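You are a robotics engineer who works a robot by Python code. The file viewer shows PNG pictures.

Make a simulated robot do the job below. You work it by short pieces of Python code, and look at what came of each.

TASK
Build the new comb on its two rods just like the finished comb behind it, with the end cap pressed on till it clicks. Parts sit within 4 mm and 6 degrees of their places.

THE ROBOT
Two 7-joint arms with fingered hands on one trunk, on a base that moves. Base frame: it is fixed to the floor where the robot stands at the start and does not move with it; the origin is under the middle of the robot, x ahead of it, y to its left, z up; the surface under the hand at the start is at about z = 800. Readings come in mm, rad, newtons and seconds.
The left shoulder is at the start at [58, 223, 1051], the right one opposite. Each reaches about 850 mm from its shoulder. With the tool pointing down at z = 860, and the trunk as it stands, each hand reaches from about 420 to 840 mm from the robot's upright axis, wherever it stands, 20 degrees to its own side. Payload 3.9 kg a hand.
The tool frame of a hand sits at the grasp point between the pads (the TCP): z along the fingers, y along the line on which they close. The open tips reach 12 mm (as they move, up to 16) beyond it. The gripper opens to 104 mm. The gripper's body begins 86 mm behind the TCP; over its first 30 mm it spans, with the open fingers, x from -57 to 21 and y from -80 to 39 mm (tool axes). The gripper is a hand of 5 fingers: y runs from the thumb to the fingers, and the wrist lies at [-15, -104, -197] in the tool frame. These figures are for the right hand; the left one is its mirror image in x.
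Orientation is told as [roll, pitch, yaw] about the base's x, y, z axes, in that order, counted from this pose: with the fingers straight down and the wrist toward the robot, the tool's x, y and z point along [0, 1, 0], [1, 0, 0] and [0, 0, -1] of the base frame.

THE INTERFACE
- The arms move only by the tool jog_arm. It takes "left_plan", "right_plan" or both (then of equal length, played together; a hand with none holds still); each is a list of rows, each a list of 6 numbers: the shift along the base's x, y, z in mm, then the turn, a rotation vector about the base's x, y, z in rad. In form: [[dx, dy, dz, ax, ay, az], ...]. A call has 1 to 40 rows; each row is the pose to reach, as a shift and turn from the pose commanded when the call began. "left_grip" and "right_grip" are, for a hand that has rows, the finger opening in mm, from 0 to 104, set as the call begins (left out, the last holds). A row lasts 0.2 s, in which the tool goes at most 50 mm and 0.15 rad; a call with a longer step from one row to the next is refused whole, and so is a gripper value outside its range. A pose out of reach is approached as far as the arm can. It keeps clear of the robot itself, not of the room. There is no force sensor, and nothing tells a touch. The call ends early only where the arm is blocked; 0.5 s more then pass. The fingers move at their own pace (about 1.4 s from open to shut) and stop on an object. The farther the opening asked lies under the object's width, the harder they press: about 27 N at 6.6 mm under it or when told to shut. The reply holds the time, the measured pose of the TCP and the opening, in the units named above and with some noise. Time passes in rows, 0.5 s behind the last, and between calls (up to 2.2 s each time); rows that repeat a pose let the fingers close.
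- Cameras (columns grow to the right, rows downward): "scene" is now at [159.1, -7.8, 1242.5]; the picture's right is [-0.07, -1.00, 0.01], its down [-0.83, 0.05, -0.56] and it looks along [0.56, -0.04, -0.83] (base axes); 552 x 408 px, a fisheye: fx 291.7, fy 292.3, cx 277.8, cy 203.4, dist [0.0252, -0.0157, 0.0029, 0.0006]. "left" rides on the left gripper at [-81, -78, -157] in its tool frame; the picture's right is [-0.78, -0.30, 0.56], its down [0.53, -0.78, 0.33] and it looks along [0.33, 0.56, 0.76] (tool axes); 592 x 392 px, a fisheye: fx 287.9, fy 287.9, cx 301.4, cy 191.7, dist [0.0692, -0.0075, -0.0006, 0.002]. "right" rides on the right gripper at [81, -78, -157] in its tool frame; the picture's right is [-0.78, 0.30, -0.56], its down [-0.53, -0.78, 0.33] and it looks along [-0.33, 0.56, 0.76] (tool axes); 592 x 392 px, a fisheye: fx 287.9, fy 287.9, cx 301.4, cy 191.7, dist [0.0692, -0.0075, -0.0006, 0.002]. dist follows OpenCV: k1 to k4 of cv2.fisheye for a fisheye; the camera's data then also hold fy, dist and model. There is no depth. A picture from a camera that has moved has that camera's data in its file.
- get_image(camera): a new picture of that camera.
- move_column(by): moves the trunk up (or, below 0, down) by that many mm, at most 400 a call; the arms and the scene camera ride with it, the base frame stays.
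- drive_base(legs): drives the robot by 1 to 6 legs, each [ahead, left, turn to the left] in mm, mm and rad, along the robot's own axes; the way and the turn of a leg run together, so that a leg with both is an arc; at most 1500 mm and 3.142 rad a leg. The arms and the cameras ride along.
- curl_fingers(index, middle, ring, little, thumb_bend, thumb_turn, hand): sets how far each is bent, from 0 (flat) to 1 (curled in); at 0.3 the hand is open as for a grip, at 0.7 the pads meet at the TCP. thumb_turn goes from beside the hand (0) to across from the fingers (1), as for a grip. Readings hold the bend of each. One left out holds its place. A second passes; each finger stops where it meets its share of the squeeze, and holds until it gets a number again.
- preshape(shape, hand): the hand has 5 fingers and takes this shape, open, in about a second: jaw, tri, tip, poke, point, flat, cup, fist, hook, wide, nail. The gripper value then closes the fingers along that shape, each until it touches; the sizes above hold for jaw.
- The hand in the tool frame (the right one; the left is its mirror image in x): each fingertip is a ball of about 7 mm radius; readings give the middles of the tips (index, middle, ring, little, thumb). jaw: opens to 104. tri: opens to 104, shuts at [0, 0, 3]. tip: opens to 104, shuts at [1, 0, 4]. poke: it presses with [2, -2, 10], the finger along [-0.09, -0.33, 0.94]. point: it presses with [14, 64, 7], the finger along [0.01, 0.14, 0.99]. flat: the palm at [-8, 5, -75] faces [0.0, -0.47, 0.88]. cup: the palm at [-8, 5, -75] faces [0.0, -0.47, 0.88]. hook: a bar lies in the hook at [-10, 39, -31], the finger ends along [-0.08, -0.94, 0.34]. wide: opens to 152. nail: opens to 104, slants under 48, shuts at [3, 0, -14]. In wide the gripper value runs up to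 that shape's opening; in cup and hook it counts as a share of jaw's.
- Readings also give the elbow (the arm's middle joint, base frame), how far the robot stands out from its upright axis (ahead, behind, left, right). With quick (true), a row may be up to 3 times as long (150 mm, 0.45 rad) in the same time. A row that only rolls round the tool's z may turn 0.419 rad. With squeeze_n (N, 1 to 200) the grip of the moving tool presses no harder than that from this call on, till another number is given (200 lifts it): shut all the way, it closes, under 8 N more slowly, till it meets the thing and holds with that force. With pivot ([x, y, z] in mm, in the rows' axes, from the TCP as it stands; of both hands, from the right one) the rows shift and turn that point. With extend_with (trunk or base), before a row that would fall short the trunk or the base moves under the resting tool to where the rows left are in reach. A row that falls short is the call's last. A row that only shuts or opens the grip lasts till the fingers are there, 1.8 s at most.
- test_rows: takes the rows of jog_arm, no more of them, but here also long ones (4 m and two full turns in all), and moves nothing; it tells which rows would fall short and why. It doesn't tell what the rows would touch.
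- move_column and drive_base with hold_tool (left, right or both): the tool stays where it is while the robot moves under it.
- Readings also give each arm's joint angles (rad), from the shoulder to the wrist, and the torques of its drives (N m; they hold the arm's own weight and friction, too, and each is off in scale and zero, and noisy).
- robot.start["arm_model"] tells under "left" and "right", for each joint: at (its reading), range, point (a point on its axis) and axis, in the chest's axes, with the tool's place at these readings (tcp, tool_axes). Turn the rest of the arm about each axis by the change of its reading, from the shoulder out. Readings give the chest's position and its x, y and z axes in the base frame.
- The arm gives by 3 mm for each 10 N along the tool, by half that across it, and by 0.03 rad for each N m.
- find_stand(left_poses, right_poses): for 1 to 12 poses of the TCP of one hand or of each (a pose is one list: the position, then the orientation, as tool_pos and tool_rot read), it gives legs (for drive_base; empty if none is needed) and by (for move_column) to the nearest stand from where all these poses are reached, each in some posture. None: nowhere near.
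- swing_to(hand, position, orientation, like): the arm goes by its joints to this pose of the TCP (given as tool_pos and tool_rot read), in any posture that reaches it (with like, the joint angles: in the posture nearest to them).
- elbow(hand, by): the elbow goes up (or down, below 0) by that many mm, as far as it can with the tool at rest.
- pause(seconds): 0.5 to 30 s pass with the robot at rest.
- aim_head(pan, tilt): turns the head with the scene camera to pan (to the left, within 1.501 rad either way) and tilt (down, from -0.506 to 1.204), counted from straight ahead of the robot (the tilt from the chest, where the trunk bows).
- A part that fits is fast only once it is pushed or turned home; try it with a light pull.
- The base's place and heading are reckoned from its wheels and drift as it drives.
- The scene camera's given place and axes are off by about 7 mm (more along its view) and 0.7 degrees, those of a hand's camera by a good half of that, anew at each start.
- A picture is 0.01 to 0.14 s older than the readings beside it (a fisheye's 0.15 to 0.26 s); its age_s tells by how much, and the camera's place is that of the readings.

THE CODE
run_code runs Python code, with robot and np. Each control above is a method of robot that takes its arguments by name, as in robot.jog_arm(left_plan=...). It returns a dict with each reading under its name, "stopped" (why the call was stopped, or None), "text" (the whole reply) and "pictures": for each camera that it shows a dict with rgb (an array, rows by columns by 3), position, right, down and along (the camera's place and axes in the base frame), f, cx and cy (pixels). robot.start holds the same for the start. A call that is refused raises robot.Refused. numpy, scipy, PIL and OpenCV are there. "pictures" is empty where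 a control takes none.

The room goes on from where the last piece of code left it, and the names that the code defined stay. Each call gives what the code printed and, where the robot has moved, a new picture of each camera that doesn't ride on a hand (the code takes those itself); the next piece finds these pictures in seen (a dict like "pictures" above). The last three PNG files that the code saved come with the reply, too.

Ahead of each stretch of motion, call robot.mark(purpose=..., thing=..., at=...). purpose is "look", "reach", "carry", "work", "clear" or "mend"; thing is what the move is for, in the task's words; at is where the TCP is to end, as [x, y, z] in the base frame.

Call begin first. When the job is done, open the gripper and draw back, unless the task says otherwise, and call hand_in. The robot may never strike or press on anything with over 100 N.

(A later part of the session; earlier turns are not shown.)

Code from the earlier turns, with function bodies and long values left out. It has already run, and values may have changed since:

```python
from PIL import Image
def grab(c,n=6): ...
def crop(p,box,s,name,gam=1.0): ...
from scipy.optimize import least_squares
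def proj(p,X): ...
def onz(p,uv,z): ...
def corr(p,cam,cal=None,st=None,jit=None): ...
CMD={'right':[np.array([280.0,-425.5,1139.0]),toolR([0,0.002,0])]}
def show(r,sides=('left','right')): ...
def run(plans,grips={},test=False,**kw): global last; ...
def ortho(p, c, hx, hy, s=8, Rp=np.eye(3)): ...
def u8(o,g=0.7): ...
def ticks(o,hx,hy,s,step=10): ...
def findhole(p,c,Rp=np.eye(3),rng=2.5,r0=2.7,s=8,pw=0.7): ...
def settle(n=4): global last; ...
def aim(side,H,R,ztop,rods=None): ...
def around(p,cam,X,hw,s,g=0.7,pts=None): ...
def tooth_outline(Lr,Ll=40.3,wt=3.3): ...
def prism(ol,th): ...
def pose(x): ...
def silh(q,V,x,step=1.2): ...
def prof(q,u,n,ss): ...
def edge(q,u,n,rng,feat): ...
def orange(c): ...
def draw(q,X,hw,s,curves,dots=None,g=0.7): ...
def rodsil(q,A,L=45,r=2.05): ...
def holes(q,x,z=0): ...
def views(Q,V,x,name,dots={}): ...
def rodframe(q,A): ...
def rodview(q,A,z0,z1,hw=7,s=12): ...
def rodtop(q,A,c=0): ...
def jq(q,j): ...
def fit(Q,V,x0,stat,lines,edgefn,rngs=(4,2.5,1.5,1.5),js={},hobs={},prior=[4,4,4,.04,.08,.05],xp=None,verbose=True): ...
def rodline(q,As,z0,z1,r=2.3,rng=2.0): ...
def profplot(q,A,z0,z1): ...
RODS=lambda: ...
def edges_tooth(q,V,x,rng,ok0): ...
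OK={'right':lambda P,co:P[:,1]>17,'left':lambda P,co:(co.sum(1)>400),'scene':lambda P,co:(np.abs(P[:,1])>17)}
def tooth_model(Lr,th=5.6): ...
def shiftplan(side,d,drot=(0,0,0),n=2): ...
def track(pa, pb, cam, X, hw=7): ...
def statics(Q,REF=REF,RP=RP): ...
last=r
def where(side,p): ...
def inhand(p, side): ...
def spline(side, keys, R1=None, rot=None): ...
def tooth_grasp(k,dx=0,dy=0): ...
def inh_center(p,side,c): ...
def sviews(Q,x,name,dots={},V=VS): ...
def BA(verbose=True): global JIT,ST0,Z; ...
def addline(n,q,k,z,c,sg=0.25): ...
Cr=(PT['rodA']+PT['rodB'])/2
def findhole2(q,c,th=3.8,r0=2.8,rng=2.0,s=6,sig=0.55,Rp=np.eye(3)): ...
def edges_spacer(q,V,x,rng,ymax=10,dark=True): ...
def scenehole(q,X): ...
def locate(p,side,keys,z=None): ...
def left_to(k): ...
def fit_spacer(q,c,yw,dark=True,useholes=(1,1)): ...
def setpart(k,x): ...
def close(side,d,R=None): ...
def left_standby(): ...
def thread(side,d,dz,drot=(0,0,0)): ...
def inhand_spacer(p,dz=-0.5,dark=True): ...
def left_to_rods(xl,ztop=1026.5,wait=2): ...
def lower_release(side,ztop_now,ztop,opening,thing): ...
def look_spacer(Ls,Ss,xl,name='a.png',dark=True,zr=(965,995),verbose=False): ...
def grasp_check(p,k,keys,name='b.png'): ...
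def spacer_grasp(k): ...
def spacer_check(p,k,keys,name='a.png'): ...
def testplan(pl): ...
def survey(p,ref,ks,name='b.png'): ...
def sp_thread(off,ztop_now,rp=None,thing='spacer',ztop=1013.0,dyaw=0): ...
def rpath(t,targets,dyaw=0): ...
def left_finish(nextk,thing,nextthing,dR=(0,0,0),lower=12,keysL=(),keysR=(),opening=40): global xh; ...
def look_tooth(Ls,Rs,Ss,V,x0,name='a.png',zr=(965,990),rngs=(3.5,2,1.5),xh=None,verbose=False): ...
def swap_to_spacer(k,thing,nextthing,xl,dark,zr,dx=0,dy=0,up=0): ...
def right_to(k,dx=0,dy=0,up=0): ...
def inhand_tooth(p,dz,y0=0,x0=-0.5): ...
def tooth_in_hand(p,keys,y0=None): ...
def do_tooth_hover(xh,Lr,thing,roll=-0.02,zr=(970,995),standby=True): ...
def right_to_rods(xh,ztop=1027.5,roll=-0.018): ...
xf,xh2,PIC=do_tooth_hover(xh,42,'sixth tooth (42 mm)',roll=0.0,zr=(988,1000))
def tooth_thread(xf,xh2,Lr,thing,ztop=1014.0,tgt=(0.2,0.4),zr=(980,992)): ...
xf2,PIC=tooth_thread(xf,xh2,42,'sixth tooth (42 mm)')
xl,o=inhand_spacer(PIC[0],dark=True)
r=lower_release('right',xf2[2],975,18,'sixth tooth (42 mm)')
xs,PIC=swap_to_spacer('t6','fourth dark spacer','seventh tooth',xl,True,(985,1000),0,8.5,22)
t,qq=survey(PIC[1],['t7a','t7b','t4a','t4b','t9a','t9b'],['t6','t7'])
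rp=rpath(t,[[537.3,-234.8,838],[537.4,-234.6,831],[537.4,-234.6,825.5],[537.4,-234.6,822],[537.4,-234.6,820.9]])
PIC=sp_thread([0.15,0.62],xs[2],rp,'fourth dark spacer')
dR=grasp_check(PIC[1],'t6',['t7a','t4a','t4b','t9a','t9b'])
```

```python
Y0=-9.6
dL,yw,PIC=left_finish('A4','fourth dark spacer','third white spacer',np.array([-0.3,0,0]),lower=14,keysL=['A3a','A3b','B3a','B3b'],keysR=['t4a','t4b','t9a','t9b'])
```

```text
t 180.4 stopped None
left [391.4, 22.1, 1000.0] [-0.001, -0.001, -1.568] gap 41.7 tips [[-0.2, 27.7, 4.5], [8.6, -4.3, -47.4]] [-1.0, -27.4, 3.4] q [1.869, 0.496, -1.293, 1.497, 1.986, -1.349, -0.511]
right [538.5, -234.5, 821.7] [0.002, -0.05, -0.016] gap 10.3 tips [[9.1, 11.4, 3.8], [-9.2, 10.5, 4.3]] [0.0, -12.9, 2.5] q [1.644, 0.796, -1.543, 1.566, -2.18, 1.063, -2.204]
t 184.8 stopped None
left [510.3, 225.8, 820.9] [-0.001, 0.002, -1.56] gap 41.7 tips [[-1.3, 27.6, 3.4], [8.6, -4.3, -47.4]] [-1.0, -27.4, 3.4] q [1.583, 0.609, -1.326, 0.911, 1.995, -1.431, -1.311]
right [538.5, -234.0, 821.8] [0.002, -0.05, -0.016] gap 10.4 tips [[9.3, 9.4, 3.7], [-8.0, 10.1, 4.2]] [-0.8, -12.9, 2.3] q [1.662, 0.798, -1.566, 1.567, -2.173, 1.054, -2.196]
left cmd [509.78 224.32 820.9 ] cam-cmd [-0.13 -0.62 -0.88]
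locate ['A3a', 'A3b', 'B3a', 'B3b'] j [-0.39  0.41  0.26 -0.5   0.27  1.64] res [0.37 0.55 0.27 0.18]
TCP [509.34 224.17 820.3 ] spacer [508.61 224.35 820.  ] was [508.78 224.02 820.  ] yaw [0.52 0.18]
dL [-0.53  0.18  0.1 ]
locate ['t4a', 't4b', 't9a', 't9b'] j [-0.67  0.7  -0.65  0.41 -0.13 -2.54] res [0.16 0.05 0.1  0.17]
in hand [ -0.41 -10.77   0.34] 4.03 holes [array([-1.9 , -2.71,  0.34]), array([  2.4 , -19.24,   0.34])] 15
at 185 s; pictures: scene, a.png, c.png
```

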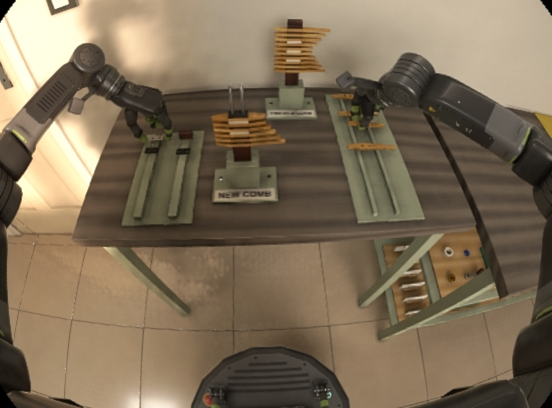

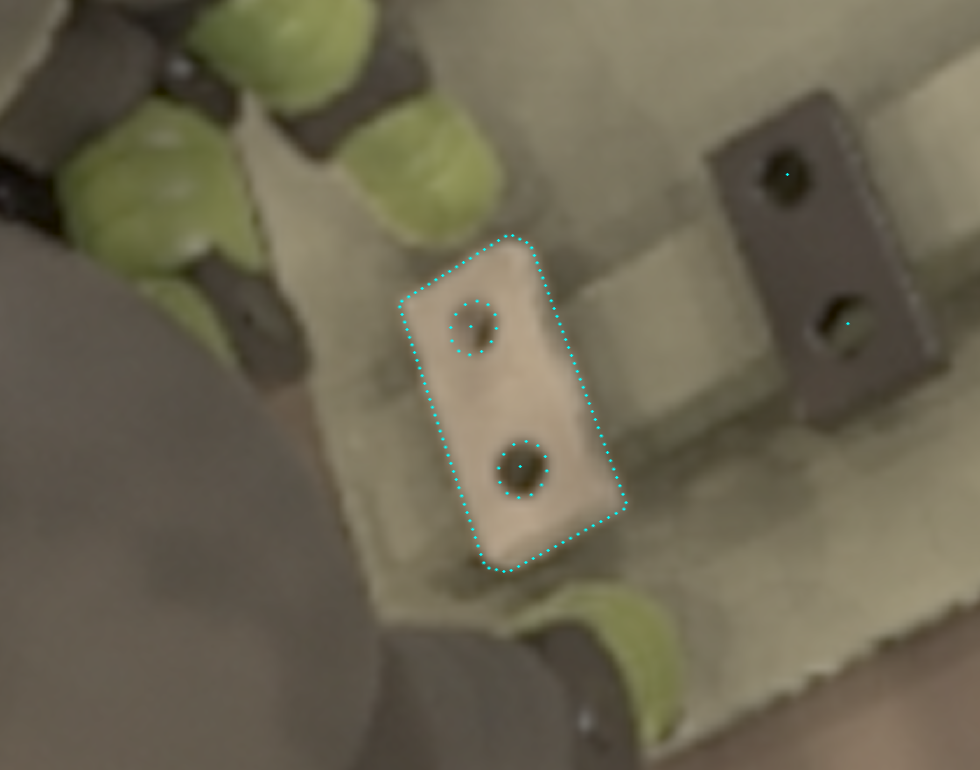

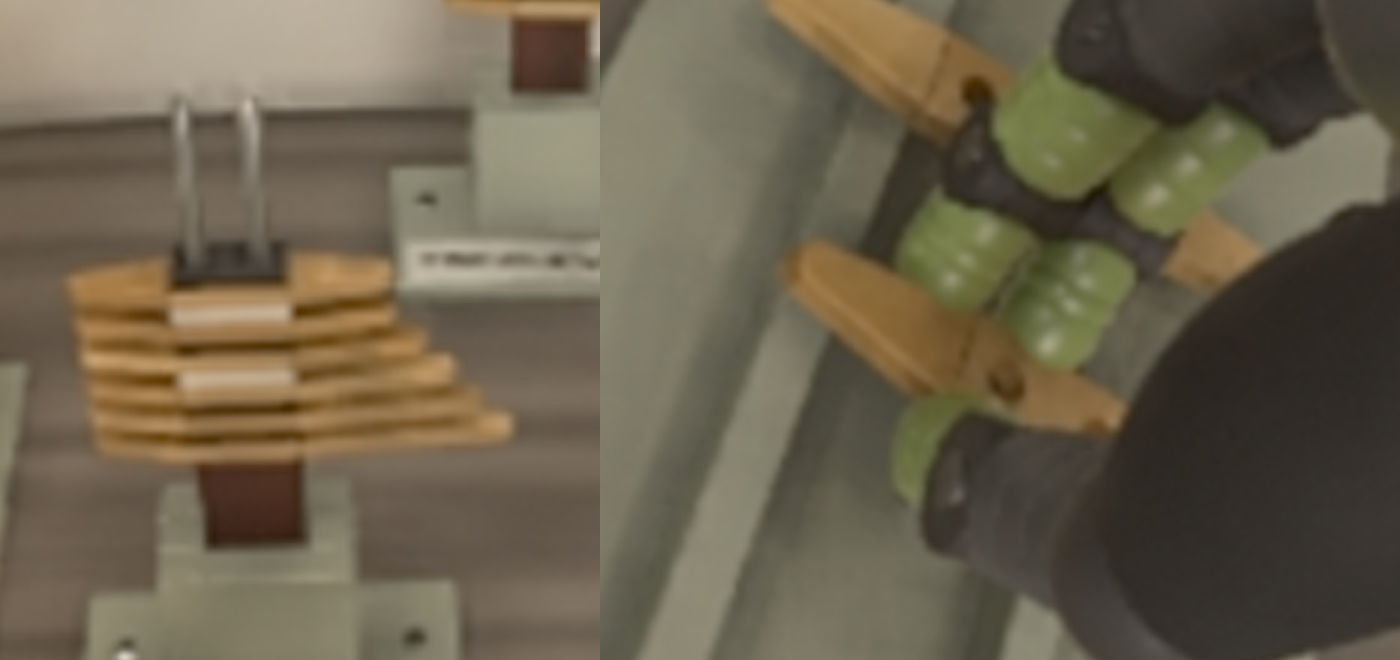

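```python
R_=PIC[1]; q=inhand(R_,'right')
o=ticks(u8(ortho(q,[0,-10,0.3],30,60,10)),30,60,10,10); Image.fromarray(o).save('a.png')
crop(R_,(235,195,355,285),10,'b.png',0.7)
print(OK)
```

```text
{'right': <function <lambda> at 0x7f6a377a5e40>, 'left': <function <lambda> at 0x7f6a377a4fe0>, 'scene': <function <lambda> at 0x7f6a377a4540>}
at 185 s; pictures: a.png, b.png
```

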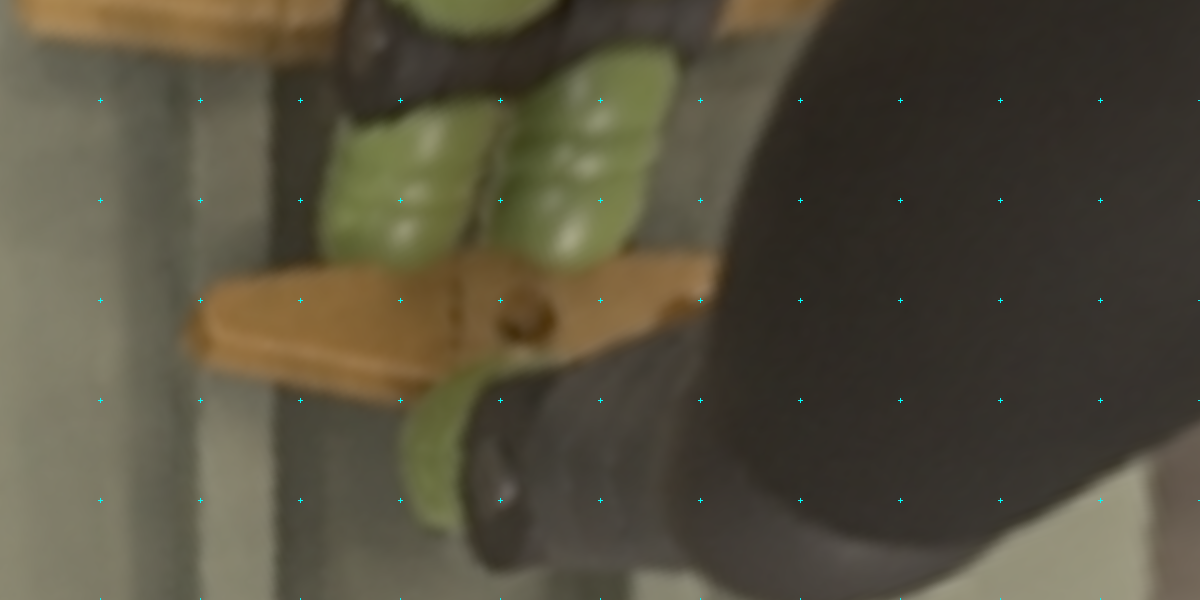

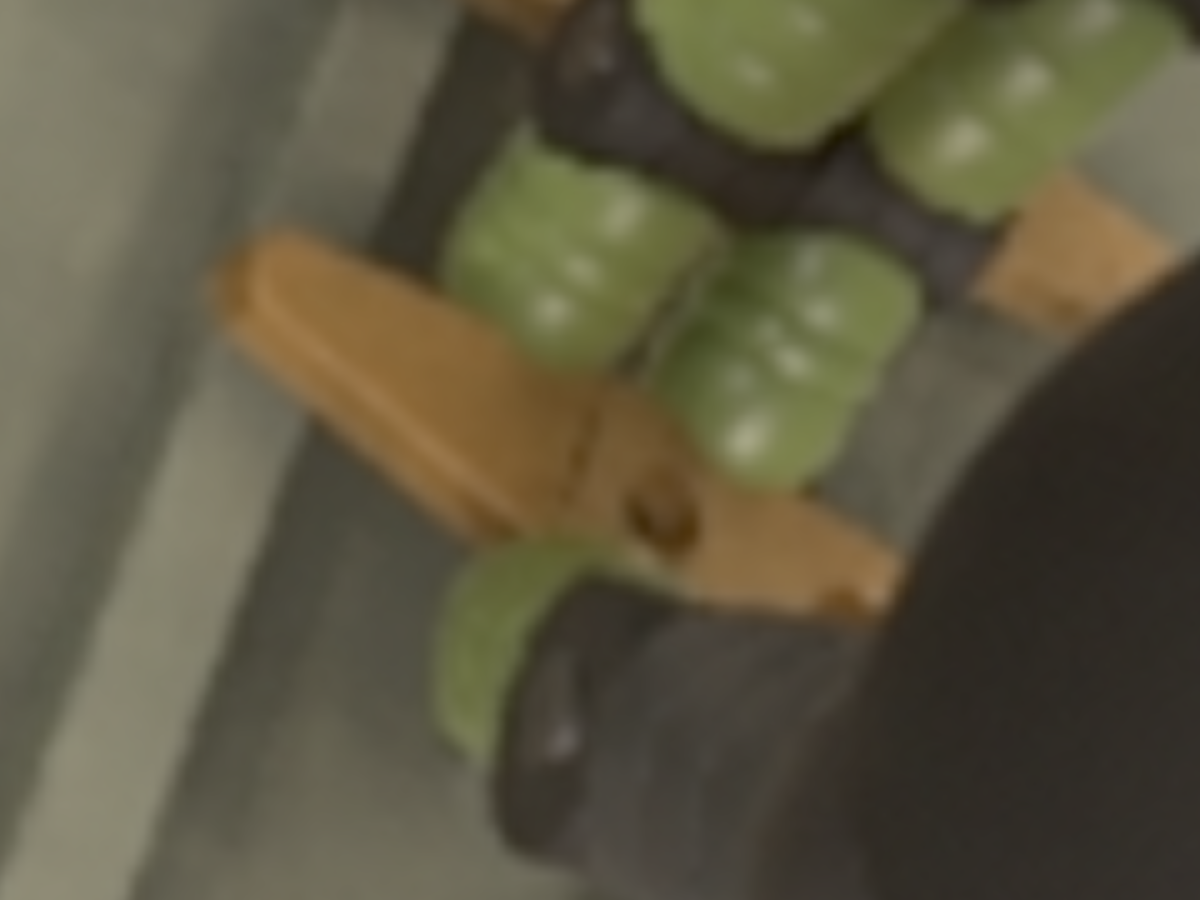

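```python
def inhand_tooth1(p,dz,y0=0,x0=-0.5,yaw0=0.012):
    q=inhand(p,'right'); ha=findhole(q,np.array([x0,8+y0,dz]),rng=3)[0]
    V=tooth_model(50); x=np.r_[ha-[0,8,0],0.01,0,yaw0]
    for rng in(2.5,1.5):
        P,u,n=edges_tooth(q,V,x,rng,lambda P,co:np.ones(len(P),bool))
        def f(v):
            t,R=pose([v[0],v[1],dz,0.01,0,v[2]]); return np.r_[((proj(q,t+P@R.T)-u)*n).sum(1)/1.0,((t+R@[0,8,0]-ha)[:2])/0.15,(v[2]-yaw0)/0.05]
        v=least_squares(f,x[[0,1,5]],loss='soft_l1').x; x=np.r_[v[:2],dz,0.01,0,v[2]]
    print('in hand',x[:3],np.degrees(x[5]).round(2),'hole',ha,len(P))
    Image.fromarray(draw(q,x[:3],(70,50),7,[silh(q,V,x)[1],holes(q,x)],u,0.6)).save('b.png'); return x
xh=inhand_tooth1(PIC[1],0.34,-10.6,-1.5)
```

```text
in hand [ -2.18 -10.68   0.34] -1.65 hole [-1.9  -2.71  0.34] 74
at 185 s; pictures: b.png
```

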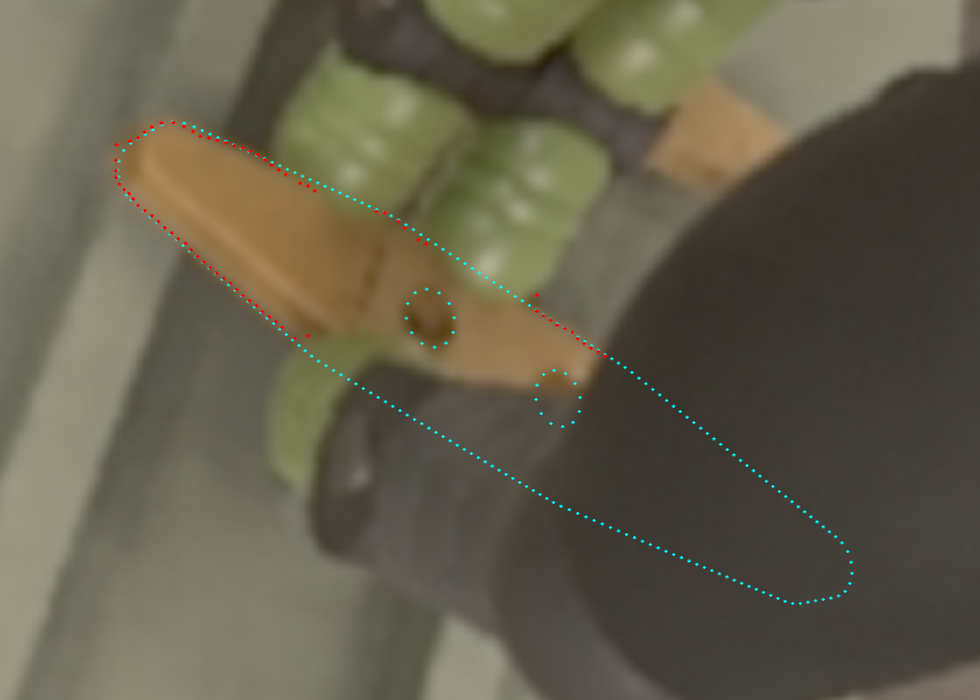

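```python
inhand_tooth2=inhand_tooth
inhand_tooth=lambda p,dz,y0=0,x0=-0.5: inhand_tooth1(p,dz,y0,x0,-0.028)
robot.mark(purpose='reach',thing='third white spacer',at=[float(v) for v in CMD['left'][0]+dL])
r=close('left',dL); show(r,['left'])
xf,xh2,PIC=do_tooth_hover(xh,50,'seventh tooth (50 mm)',roll=0,zr=(978,996))
```

```text
t 186.6 stopped None
left [510.2, 225.9, 820.9] [-0.001, 0.002, -1.56] gap 27.0 tips [[-0.8, 19.7, 4.2], [9.1, -3.3, -55.1]] [0.6, -18.9, 3.4] q [1.583, 0.609, -1.326, 0.911, 1.995, -1.431, -1.311]
t 192.0 stopped None
left [361.4, 156.1, 895.6] [0.001, -0.004, -1.569] gap 27.8 tips [[-1.0, 21.3, 4.0], [8.9, -2.7, -58.9]] [-0.7, -17.7, 2.0] q [1.635, 0.909, -1.304, 1.768, 1.974, -1.276, -0.745]
right [389.4, 34.9, 1028.1] [0.002, -0.053, 0.025] gap 9.8 tips [[7.7, 10.0, 3.2], [-8.9, 10.0, 3.8]] [-0.4, -14.1, 2.2] q [2.091, 0.237, -1.435, 1.735, -1.89, 1.655, -1.702]
right cmd [ 391.68   34.56 1026.16] cam-cmd [-1.97  2.04  0.67]
in hand [ -3.3  -13.01   0.34] -3.47 hole [-4.21 -5.21  0.34] 63
rod lines -1.5 -0.02 statics {'right': 6, 'left': 6, 'scene': 6}
part [ 389.12   25.12 1026.08] off [0.31 0.21] deg [ 0.83  1.38 -1.61] sd [0.38 0.36 0.28] [0.2  1.2  0.33]
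at 192 s; pictures: scene, b.png, a.png
```

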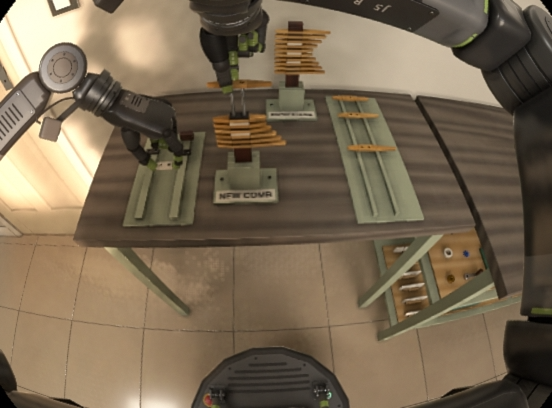

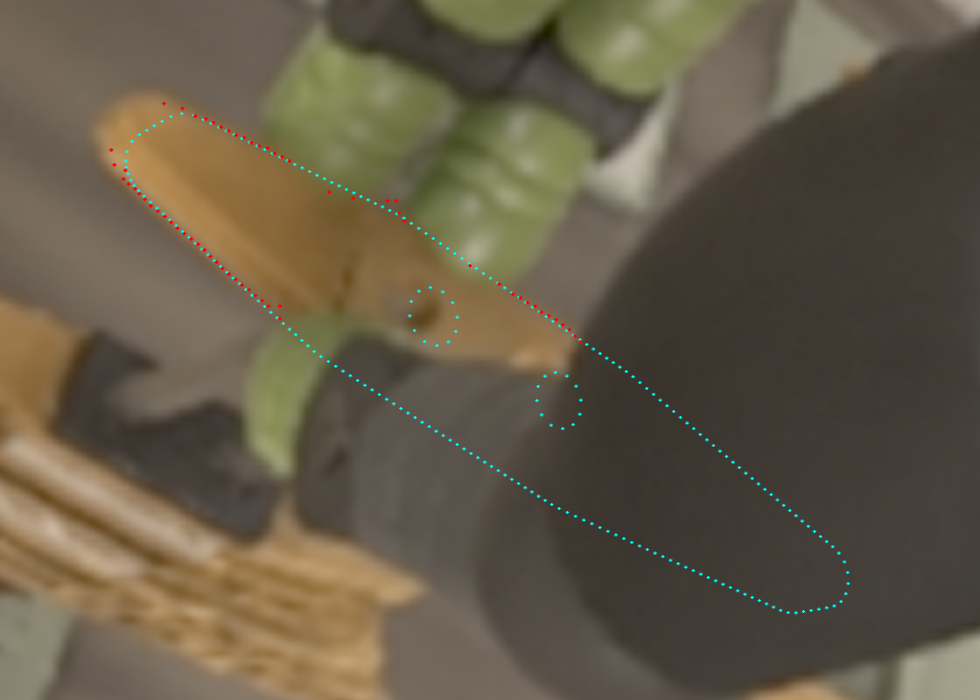

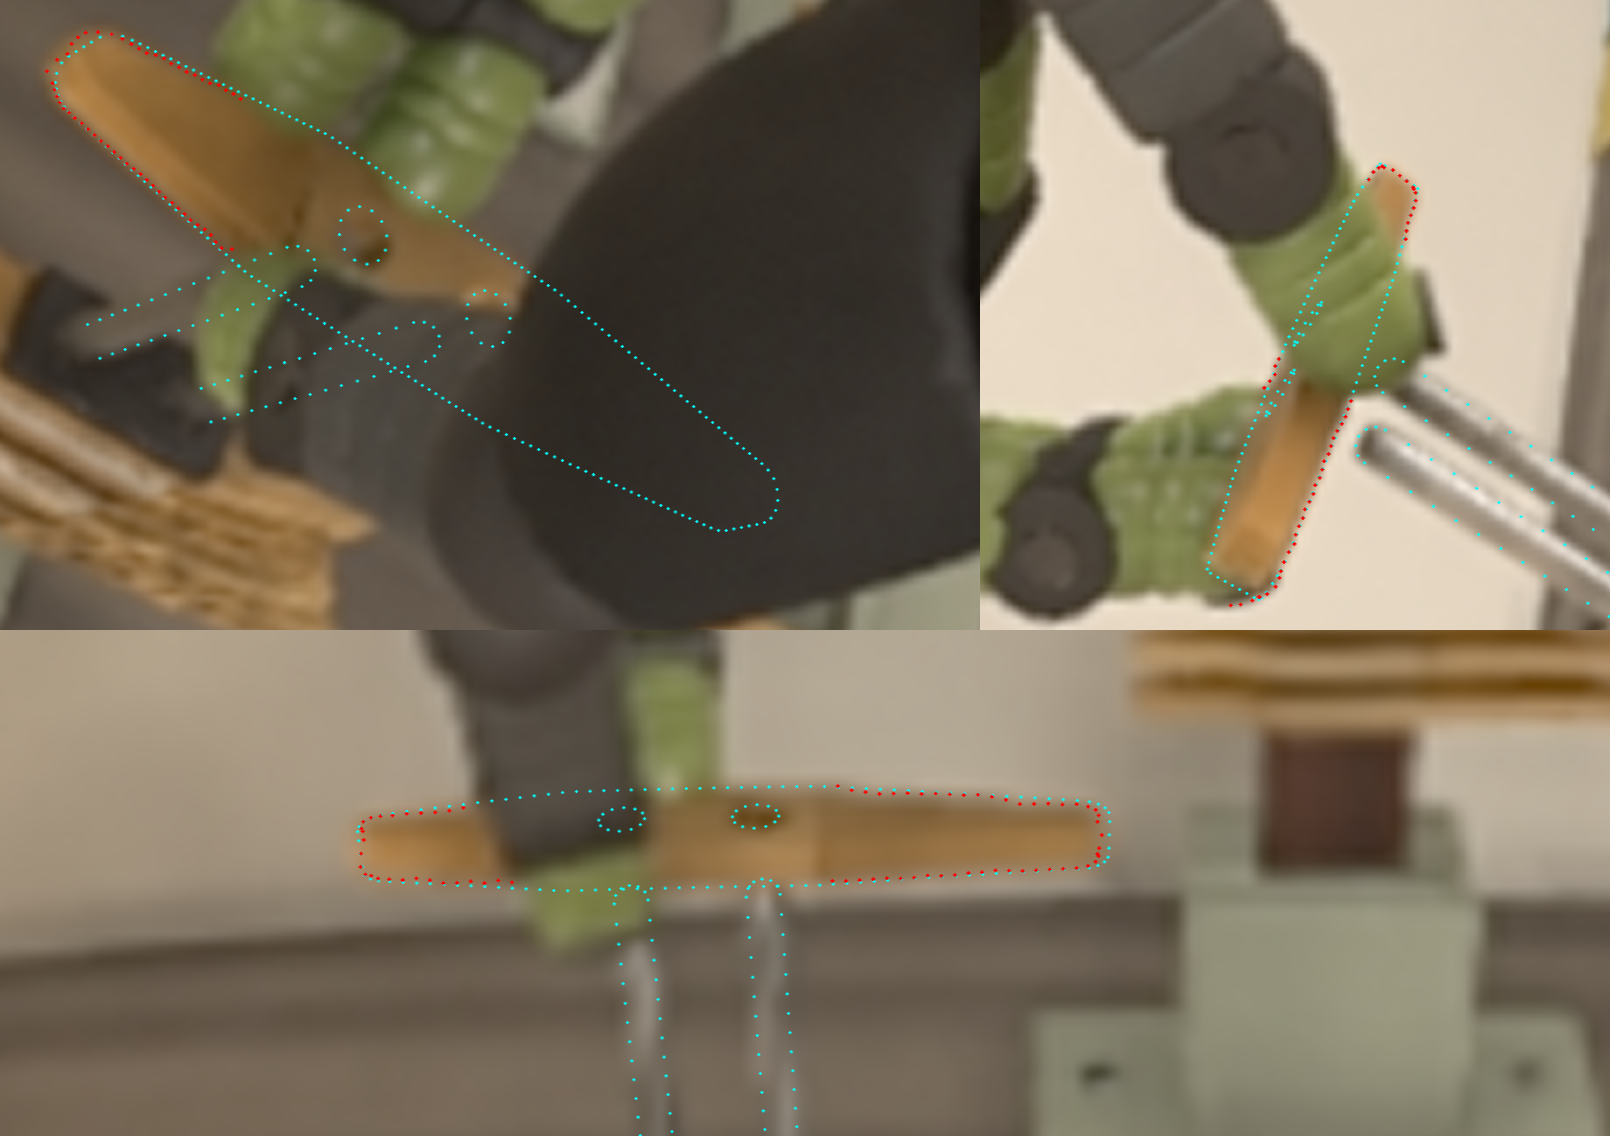

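```python
xf,Qf=look_tooth(*PIC,tooth_model(50),xf,zr=(977,986),xh=None,verbose=True,rngs=(2.5,1.5,1.5))
```

```text
rod lines -1.5 0.14 statics {'right': 6, 'left': 6, 'scene': 6}
   right stat [-0.14  0.45  0.54  0.08  0.13 -0.27 -0.16 -0.    0.13  0.04 -0.09 -0.09]
   right line [-0.17 -0.17]
   right edge [59.    0.37  0.39]
   left stat [ 0.1  -0.07 -0.01 -0.1   0.4   0.12  0.03 -0.14  0.   -0.2  -0.33 -0.77]
   left line [0.37 0.28]
   left edge [52.   -0.1   0.44]
   scene stat [-0.15  0.3   0.2  -0.07 -0.03 -0.13 -0.11  0.29 -0.22  0.08 -0.03 -0.13]
   scene edge [74.    0.24  0.22]
   J [ 0.21  0.52  2.89 -2.93 -0.64 -1.71  1.57 -0.18 -0.02 -2.44  3.51  1.9   0.01 -0.2   0.01 -0.02  0.08 -0.19]
part [ 390.02   25.2  1025.62] off [1.21 0.28] deg [ 0.78  2.05 -1.76] sd [0.39 0.34 0.3 ] [0.2  1.13 0.32]
at 192 s; pictures: a.png
```

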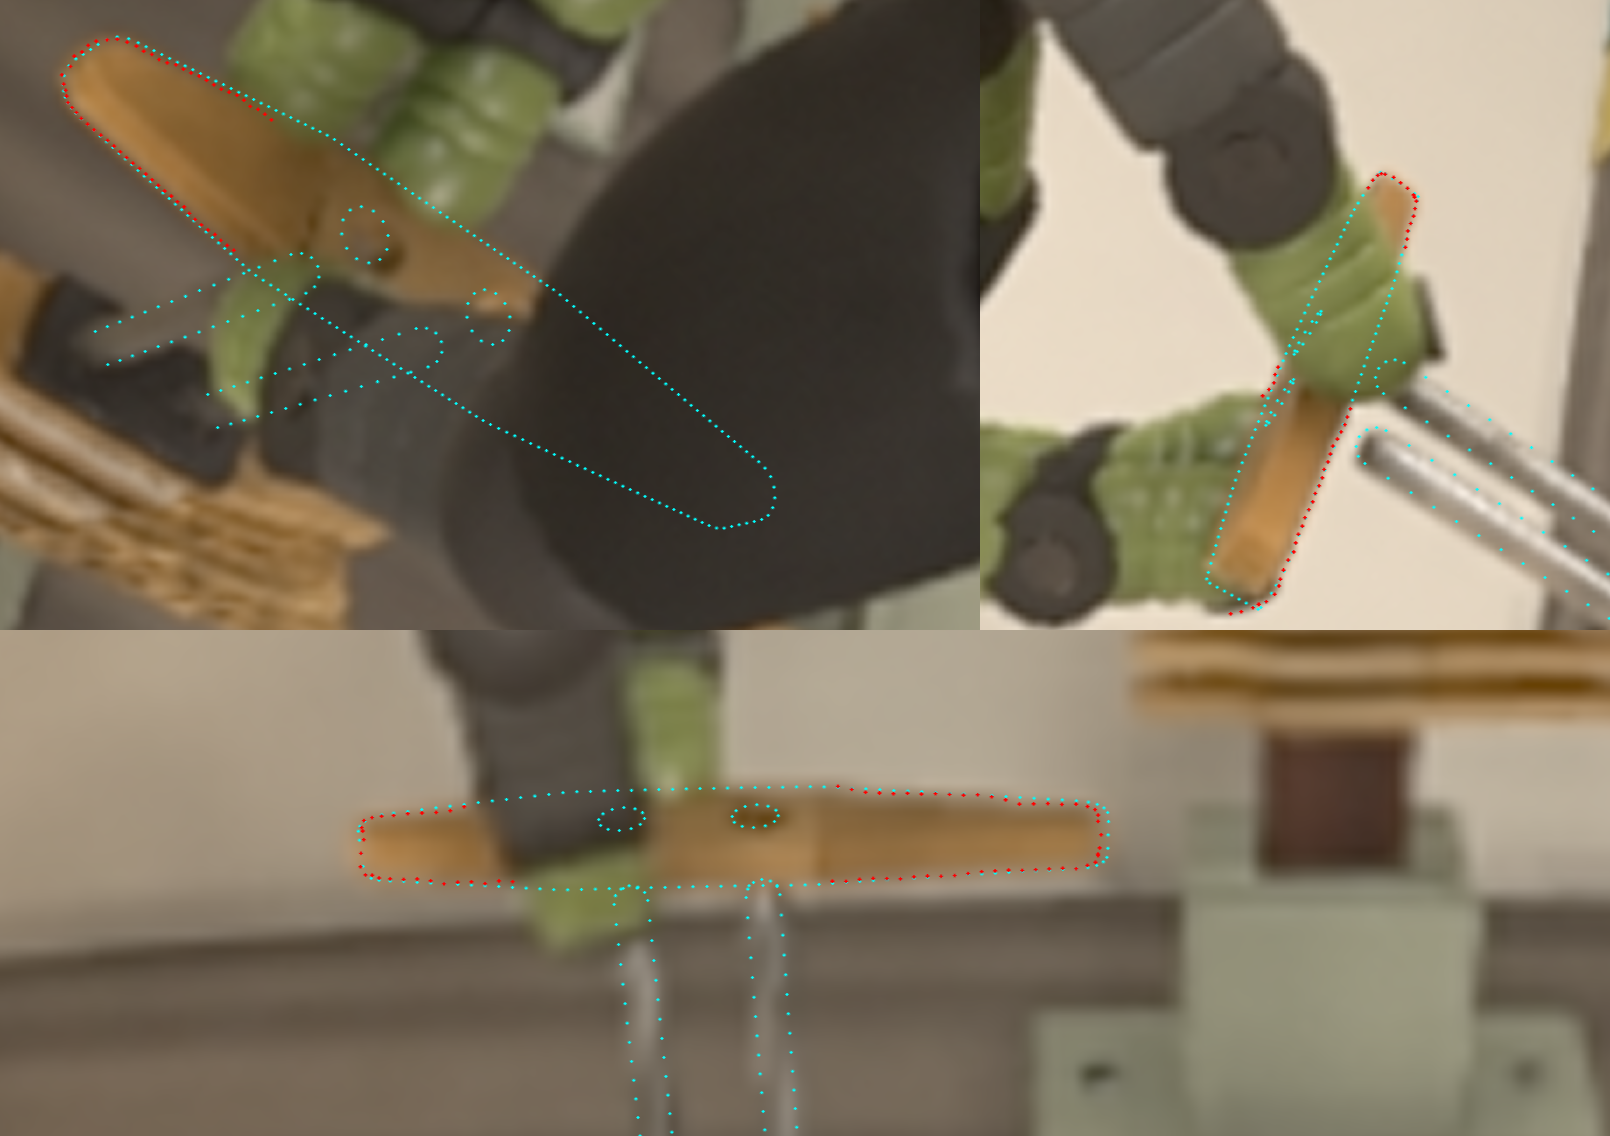

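```python
xf[:3]=[Cr[0]+0.75,Cr[1]+0.1,1025.9]; xf[5]=np.radians(-1.7)
xh2=np.array([-2.0,-10.9,0.0,0.01,0,np.radians(-2.5)])
xf2,PIC=tooth_thread(xf,xh2,50,'seventh tooth (50 mm)',zr=(977,986))
xl,o=inhand_spacer(PIC[0],dark=False); Image.fromarray(o).save('b.png')
```

```text
t 193.8 stopped None
right [389.8, 36.5, 1014.9] [-0.008, -0.051, 0.044] gap 9.8 tips [[7.7, 10.0, 3.2], [-8.9, 10.0, 3.8]] [-0.4, -14.1, 2.2] q [2.073, 0.241, -1.449, 1.752, -1.906, 1.641, -1.703]
rod lines -1.85 -1.14 statics {'right': 6, 'left': 6, 'scene': 6}
part [ 388.53   25.7  1014.16] off [-0.28  0.78] deg [ 0.17  3.09 -0.48] sd [0.34 0.35 0.29] [0.28 1.48 0.34]
spacer in hand [-0.55 -0.39 -0.5 ] -1.61 guess y -0.5
at 194 s; pictures: scene, a.png, b.png
```

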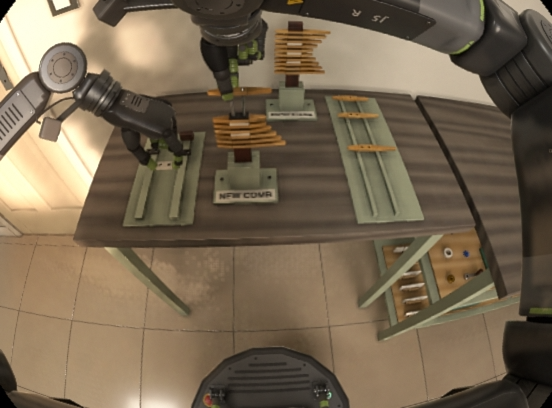

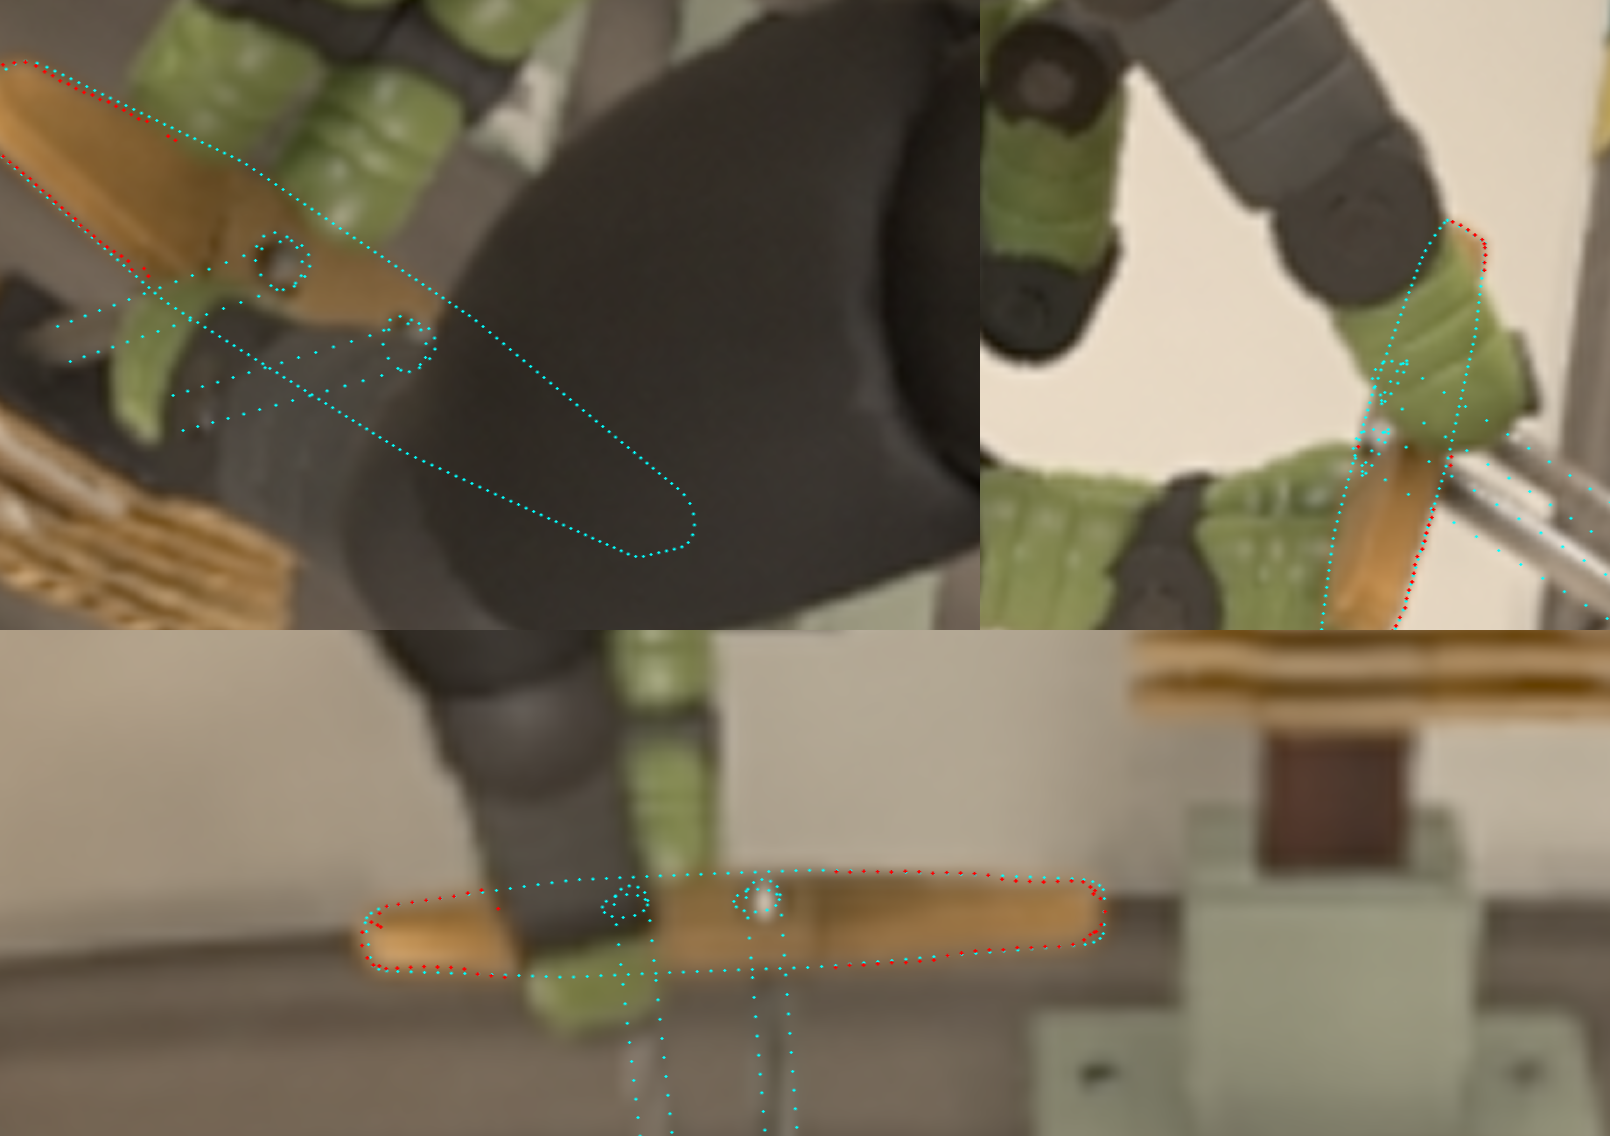

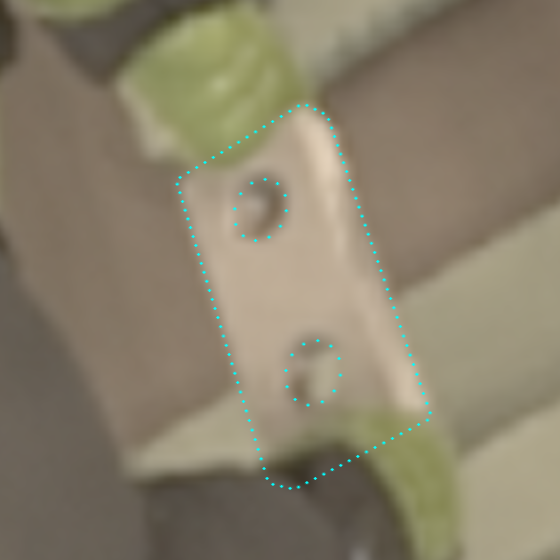

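```python
inhand_tooth=inhand_tooth2
r=lower_release('right',xf2[2],986,18,'seventh tooth (50 mm)'); show(r,['right'])
xs,PIC=swap_to_spacer('t9','third white spacer','eighth tooth',xl,False,(988,1002),0.3,-4.8,22)
t,qq=survey(PIC[1],['t7a','t7b','t4a','t4b','t9a'],['t9','t7'])
```

```text
t 196.5 stopped None
right [390.0, 36.5, 988.5] [-0.006, -0.051, 0.044] gap 18.7 tips [[8.3, 15.2, 3.5], [-9.6, 16.0, 3.9]] [0.3, -17.6, 2.3] q [2.032, 0.248, -1.485, 1.794, -1.953, 1.616, -1.663]
Traceback (most recent call last):
  File "code84", line 4, in <module>
    xs,PIC=swap_to_spacer('t9','third white spacer','eighth tooth',xl,False,(988,1002),0.3,-4.8,22)
           ~~~~~~~~~~~~~~^^^^^^^^^^^^^^^^^^^^^^^^^^^^^^^^^^^^^^^^^^^^^^^^^^^^^^^^^^^^^^^^^^^^^^^^^^
  File "code59", line 3, in swap_to_spacer
    pr,g=right_to(k,dx=dx,dy=dy,up=up); pl_,gl=left_to_rods(xl,wait=3 if CMD['right'][0][2]<985 else 2); pl={'right':pr,'left':pl_}; testplan(pl)
         ~~~~~~~~^^^^^^^^^^^^^^^^^^^^^
  File "code64", line 11, in right_to
    return spline('right',keys+tail,Rg,(n0+1,n0+5+n1)),g
           ~~~~~~^^^^^^^^^^^^^^^^^^^^^^^^^^^^^^^^^^^^^
  File "code36", line 8, in spline
    st=np.linalg.norm(np.diff(np.vstack([p0,P]),axis=0),axis=1).max(); assert st<49.5,st
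                                                                              ^^^^^^^
AssertionError: 52.48474388270573
at 197 s; pictures: scene
```

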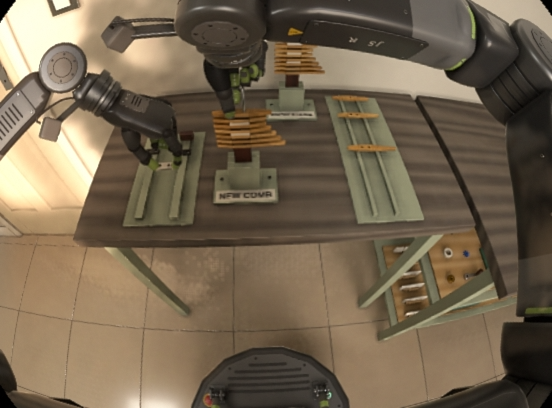

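```python
def right_to(k,dx=0,dy=0,up=0):
    g,Rg=tooth_grasp(k,dx+0.7,dy+0.2); g[2]=820.3+up; p=CMD['right'][0]; top=np.array([p[0],p[1],1032.]); n0=max(2,int(np.ceil((1032-p[2])/19)))
    if g[0]>520:
        m=np.array([418,p[1]-125,1031]); m2=np.array([min(515,g[0]-45),-215,972]); w=np.array([g[0]-8,g[1],895]); n1=int(np.ceil(np.linalg.norm(m2-m)/40)); n2=int(np.ceil(np.linalg.norm(w-m2)/36))
        keys=[(n0,top),(n0+1,top+[2,-14,13]),(n0+4,m),(n0+4+n1,m2),(n0+4+n1+n2,w)]; n1+=n2
    else:
        m=np.array([p[0]+(g[0]-p[0])*0.2,p[1]-124,1028]); w=np.array([g[0]-(g[0]-p[0])*0.05,g[1]+8,905]); n1=int(np.ceil(np.linalg.norm(w-m)/36))
        keys=[(n0,top),(n0+1,top+[0,-14,13]),(n0+4,m),(n0+4+n1,w)]
    tail=[(n0+6+n1,g+[0,0,24]),(n0+9+n1,g)] if up==0 else [(n0+6+n1,g+[0,0,16]),(n0+8+n1,g)]
    return spline('right',keys+tail,Rg,(n0+1,n0+5+n1)),g
pr,g=right_to('t9',0.3,-4.8,22); pl_,gl=left_to_rods(xl,wait=3)
for i in range(max(len(pr),len(pl_))): print(i+1,pr[min(i,len(pr)-1)][0].round(0),pl_[min(i,len(pl_)-1)][0].round(0))
```

```text
1 [391.  35. 995.] [362. 157. 896.]
2 [ 391.   35. 1014.] [362. 157. 896.]
3 [ 391.   35. 1032.] [362. 157. 896.]
4 [ 393.   21. 1045.] [363. 156. 906.]
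5 [ 398.  -10. 1043.] [366. 154. 931.]
6 [ 407.  -52. 1037.] [370. 151. 964.]
7 [ 418.  -90. 1031.] [374. 146. 996.]
8 [ 432. -121. 1023.] [ 378.  140. 1020.]
9 [ 449. -152. 1013.] [ 382.  119. 1038.]
10 [ 469. -180. 1000.] [ 386.   92. 1048.]
11 [ 492. -202.  987.] [ 388.   70. 1048.]
12 [ 515. -215.  972.] [ 389.   49. 1047.]
13 [ 546. -222.  955.] [ 390.   32. 1046.]
14 [ 584. -228.  935.] [ 391.   26. 1044.]
15 [ 617. -232.  915.] [ 391.   26. 1039.]
16 [ 635. -233.  895.] [ 391.   26. 1031.]
17 [ 641. -233.  875.] [ 391.   26. 1027.]
18 [ 643. -233.  858.] [ 391.   26. 1027.]
19 [ 643. -233.  848.] [ 391.   26. 1027.]
20 [ 643. -233.  842.] [ 391.   26. 1027.]
at 197 s; pictures: none, as the robot has not moved
```

```python
xs,PIC=swap_to_spacer('t9','third white spacer','eighth tooth',xl,False,(988,1002),0.3,-4.8,22)
t,qq=survey(PIC[1],['t7a','t7b','t4a','t4b','t9a'],['t9','t7'])
```

```text
t 202.7 stopped None
left [391.4, 23.3, 1028.2] [-0.003, -0.003, -1.543] gap 0.0 tips [[-2.1, 4.8, 4.0], [9.6, -2.7, -59.5]] [1.5, -4.4, 3.6] q [1.911, 0.487, -1.281, 1.471, 2.005, -1.379, -0.48]
right [642.3, -231.6, 844.1] [0.0, -0.047, -0.005] gap 19.1 tips [[8.3, 15.2, 3.5], [-9.6, 16.0, 3.9]] [0.3, -17.6, 2.3] q [1.674, 0.489, -1.492, 0.944, -1.995, 0.967, -2.574]
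left cmd [ 390.65   25.7  1027.4 ] cam-cmd [-0.09 -0.95 -0.76]
right cmd [ 643.06 -233.2   842.3 ] cam-cmd [-0.85  1.69  1.86]
spacer in hand [-1.08 -1.89 -0.5 ] -16.36 guess y 0.4
rod line 0.94 statics {'left': 9, 'scene': 6}
part [ 389.48   21.6  1026.18] off [ 0.67 -3.31] deg [  0.    10.11 -14.91] sd [0.55 0.57 0.92] [1.37 4.56 1.18]
J [-0.07 -1.05  0.03 -0.88 -0.5  -0.43]
locate ['t7a', 't7b', 't9a'] j [-4.76  2.82  6.53  0.55 -0.16 -0.87] res [0.34 0.8  0.67]
t9 was [ 641.76 -228.1   821.06] holes [(array([ 641.29, -219.84]), np.float64(0.53)), (array([ 642.02, -236.36]), np.float64(0.4))]
t7 was [ 568.4  -227.95  821.06] holes [(array([ 569.22, -219.85]), np.float64(0.61)), (array([ 569.53, -236.46]), np.float64(0.7))]
TCP [ 637.41 -228.67  850.66]
at 203 s; pictures: scene, a.png, c.png, b.png
```

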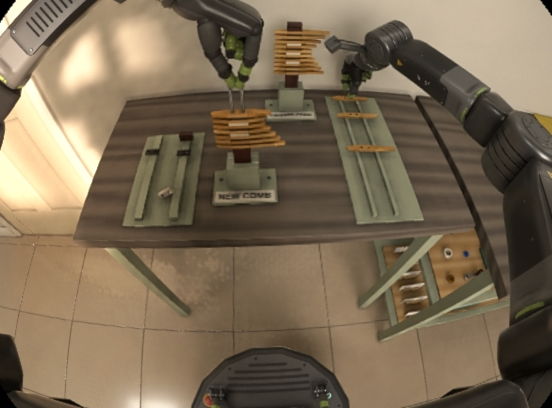

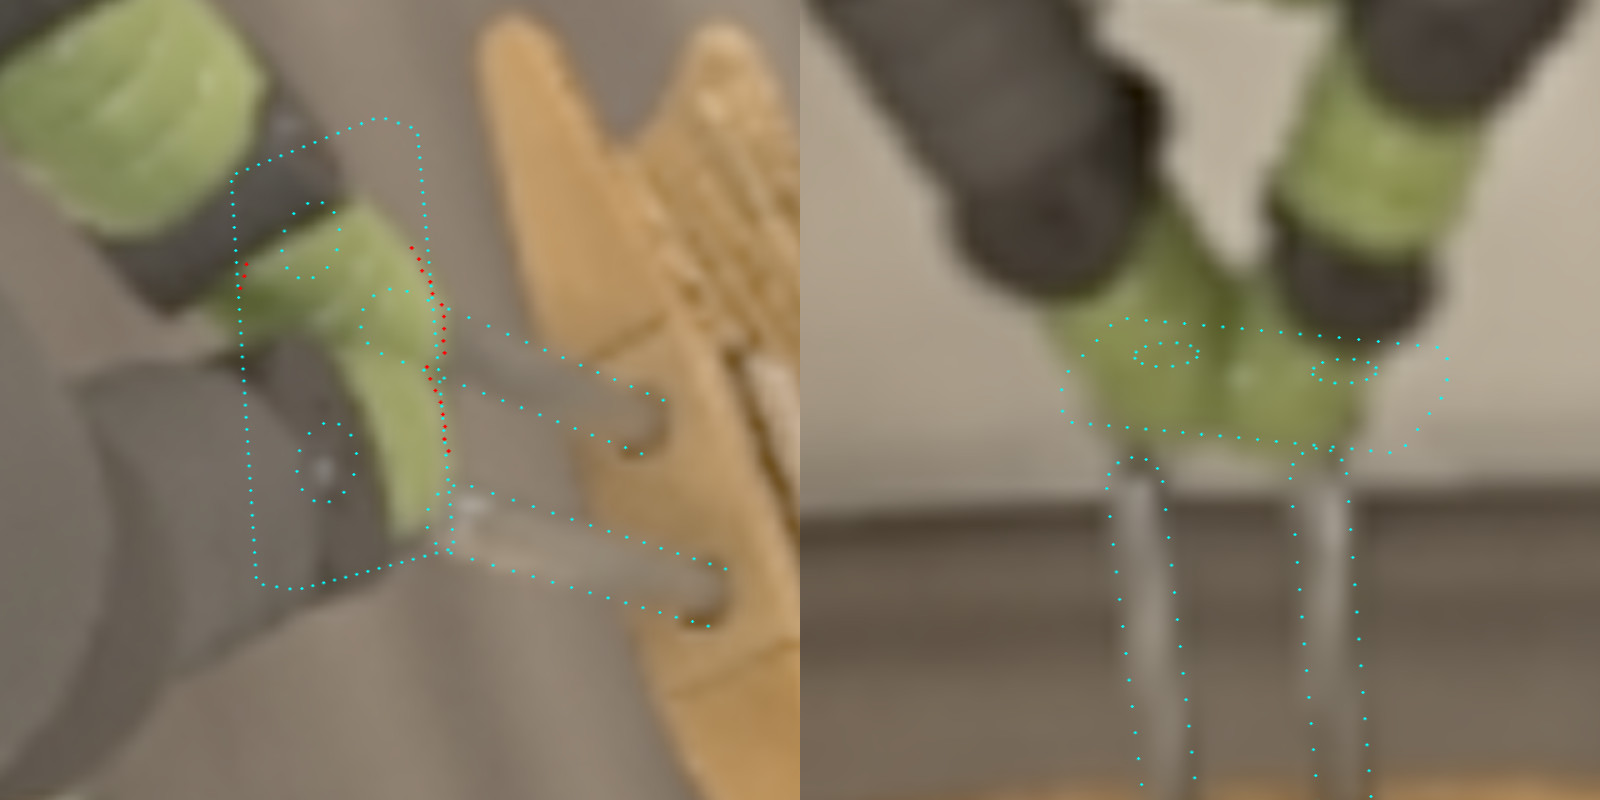

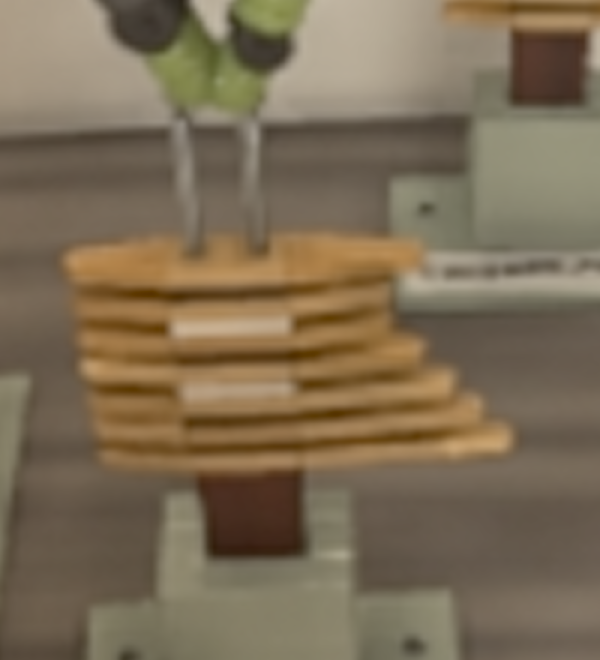

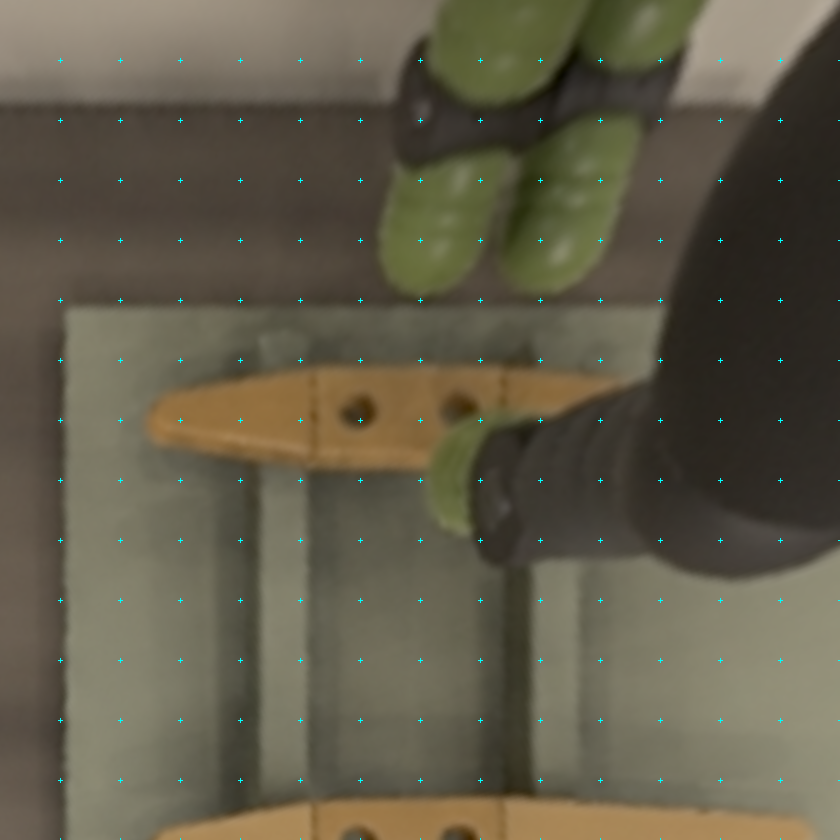

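```python
L,R_,S=PIC
S2=grab('scene',8); L2=grab('left',4)
crop(S2,(125,160,205,220),14,'a.png',0.7)
crop(L2,(0,0,592,392),2,'b.png',0.7)
Sq=corr(S2,'scene')
print(onz(Sq,np.array([166,193.]),809))
o=ticks(u8(ortho(Sq,[350,190,809],60,70,6)),60,70,6,10); Image.fromarray(o).save('c.png')
print(Z)
```

```text
[[367.9  178.15 809.  ]]
{'cap': np.float64(1025.6804123878487), 'plate': np.float64(808.6762771980892), 'rb': np.float64(903.7603920187271), 'rod': np.float64(1014.5023815466228), 'screw': np.float64(809.4493957831664), 'spacer': np.float64(819.9689999293215), 'tooth': np.float64(821.0641993850104), 'tray': np.float64(804.9409045672487)}
at 203 s; pictures: a.png, b.png, c.png
```

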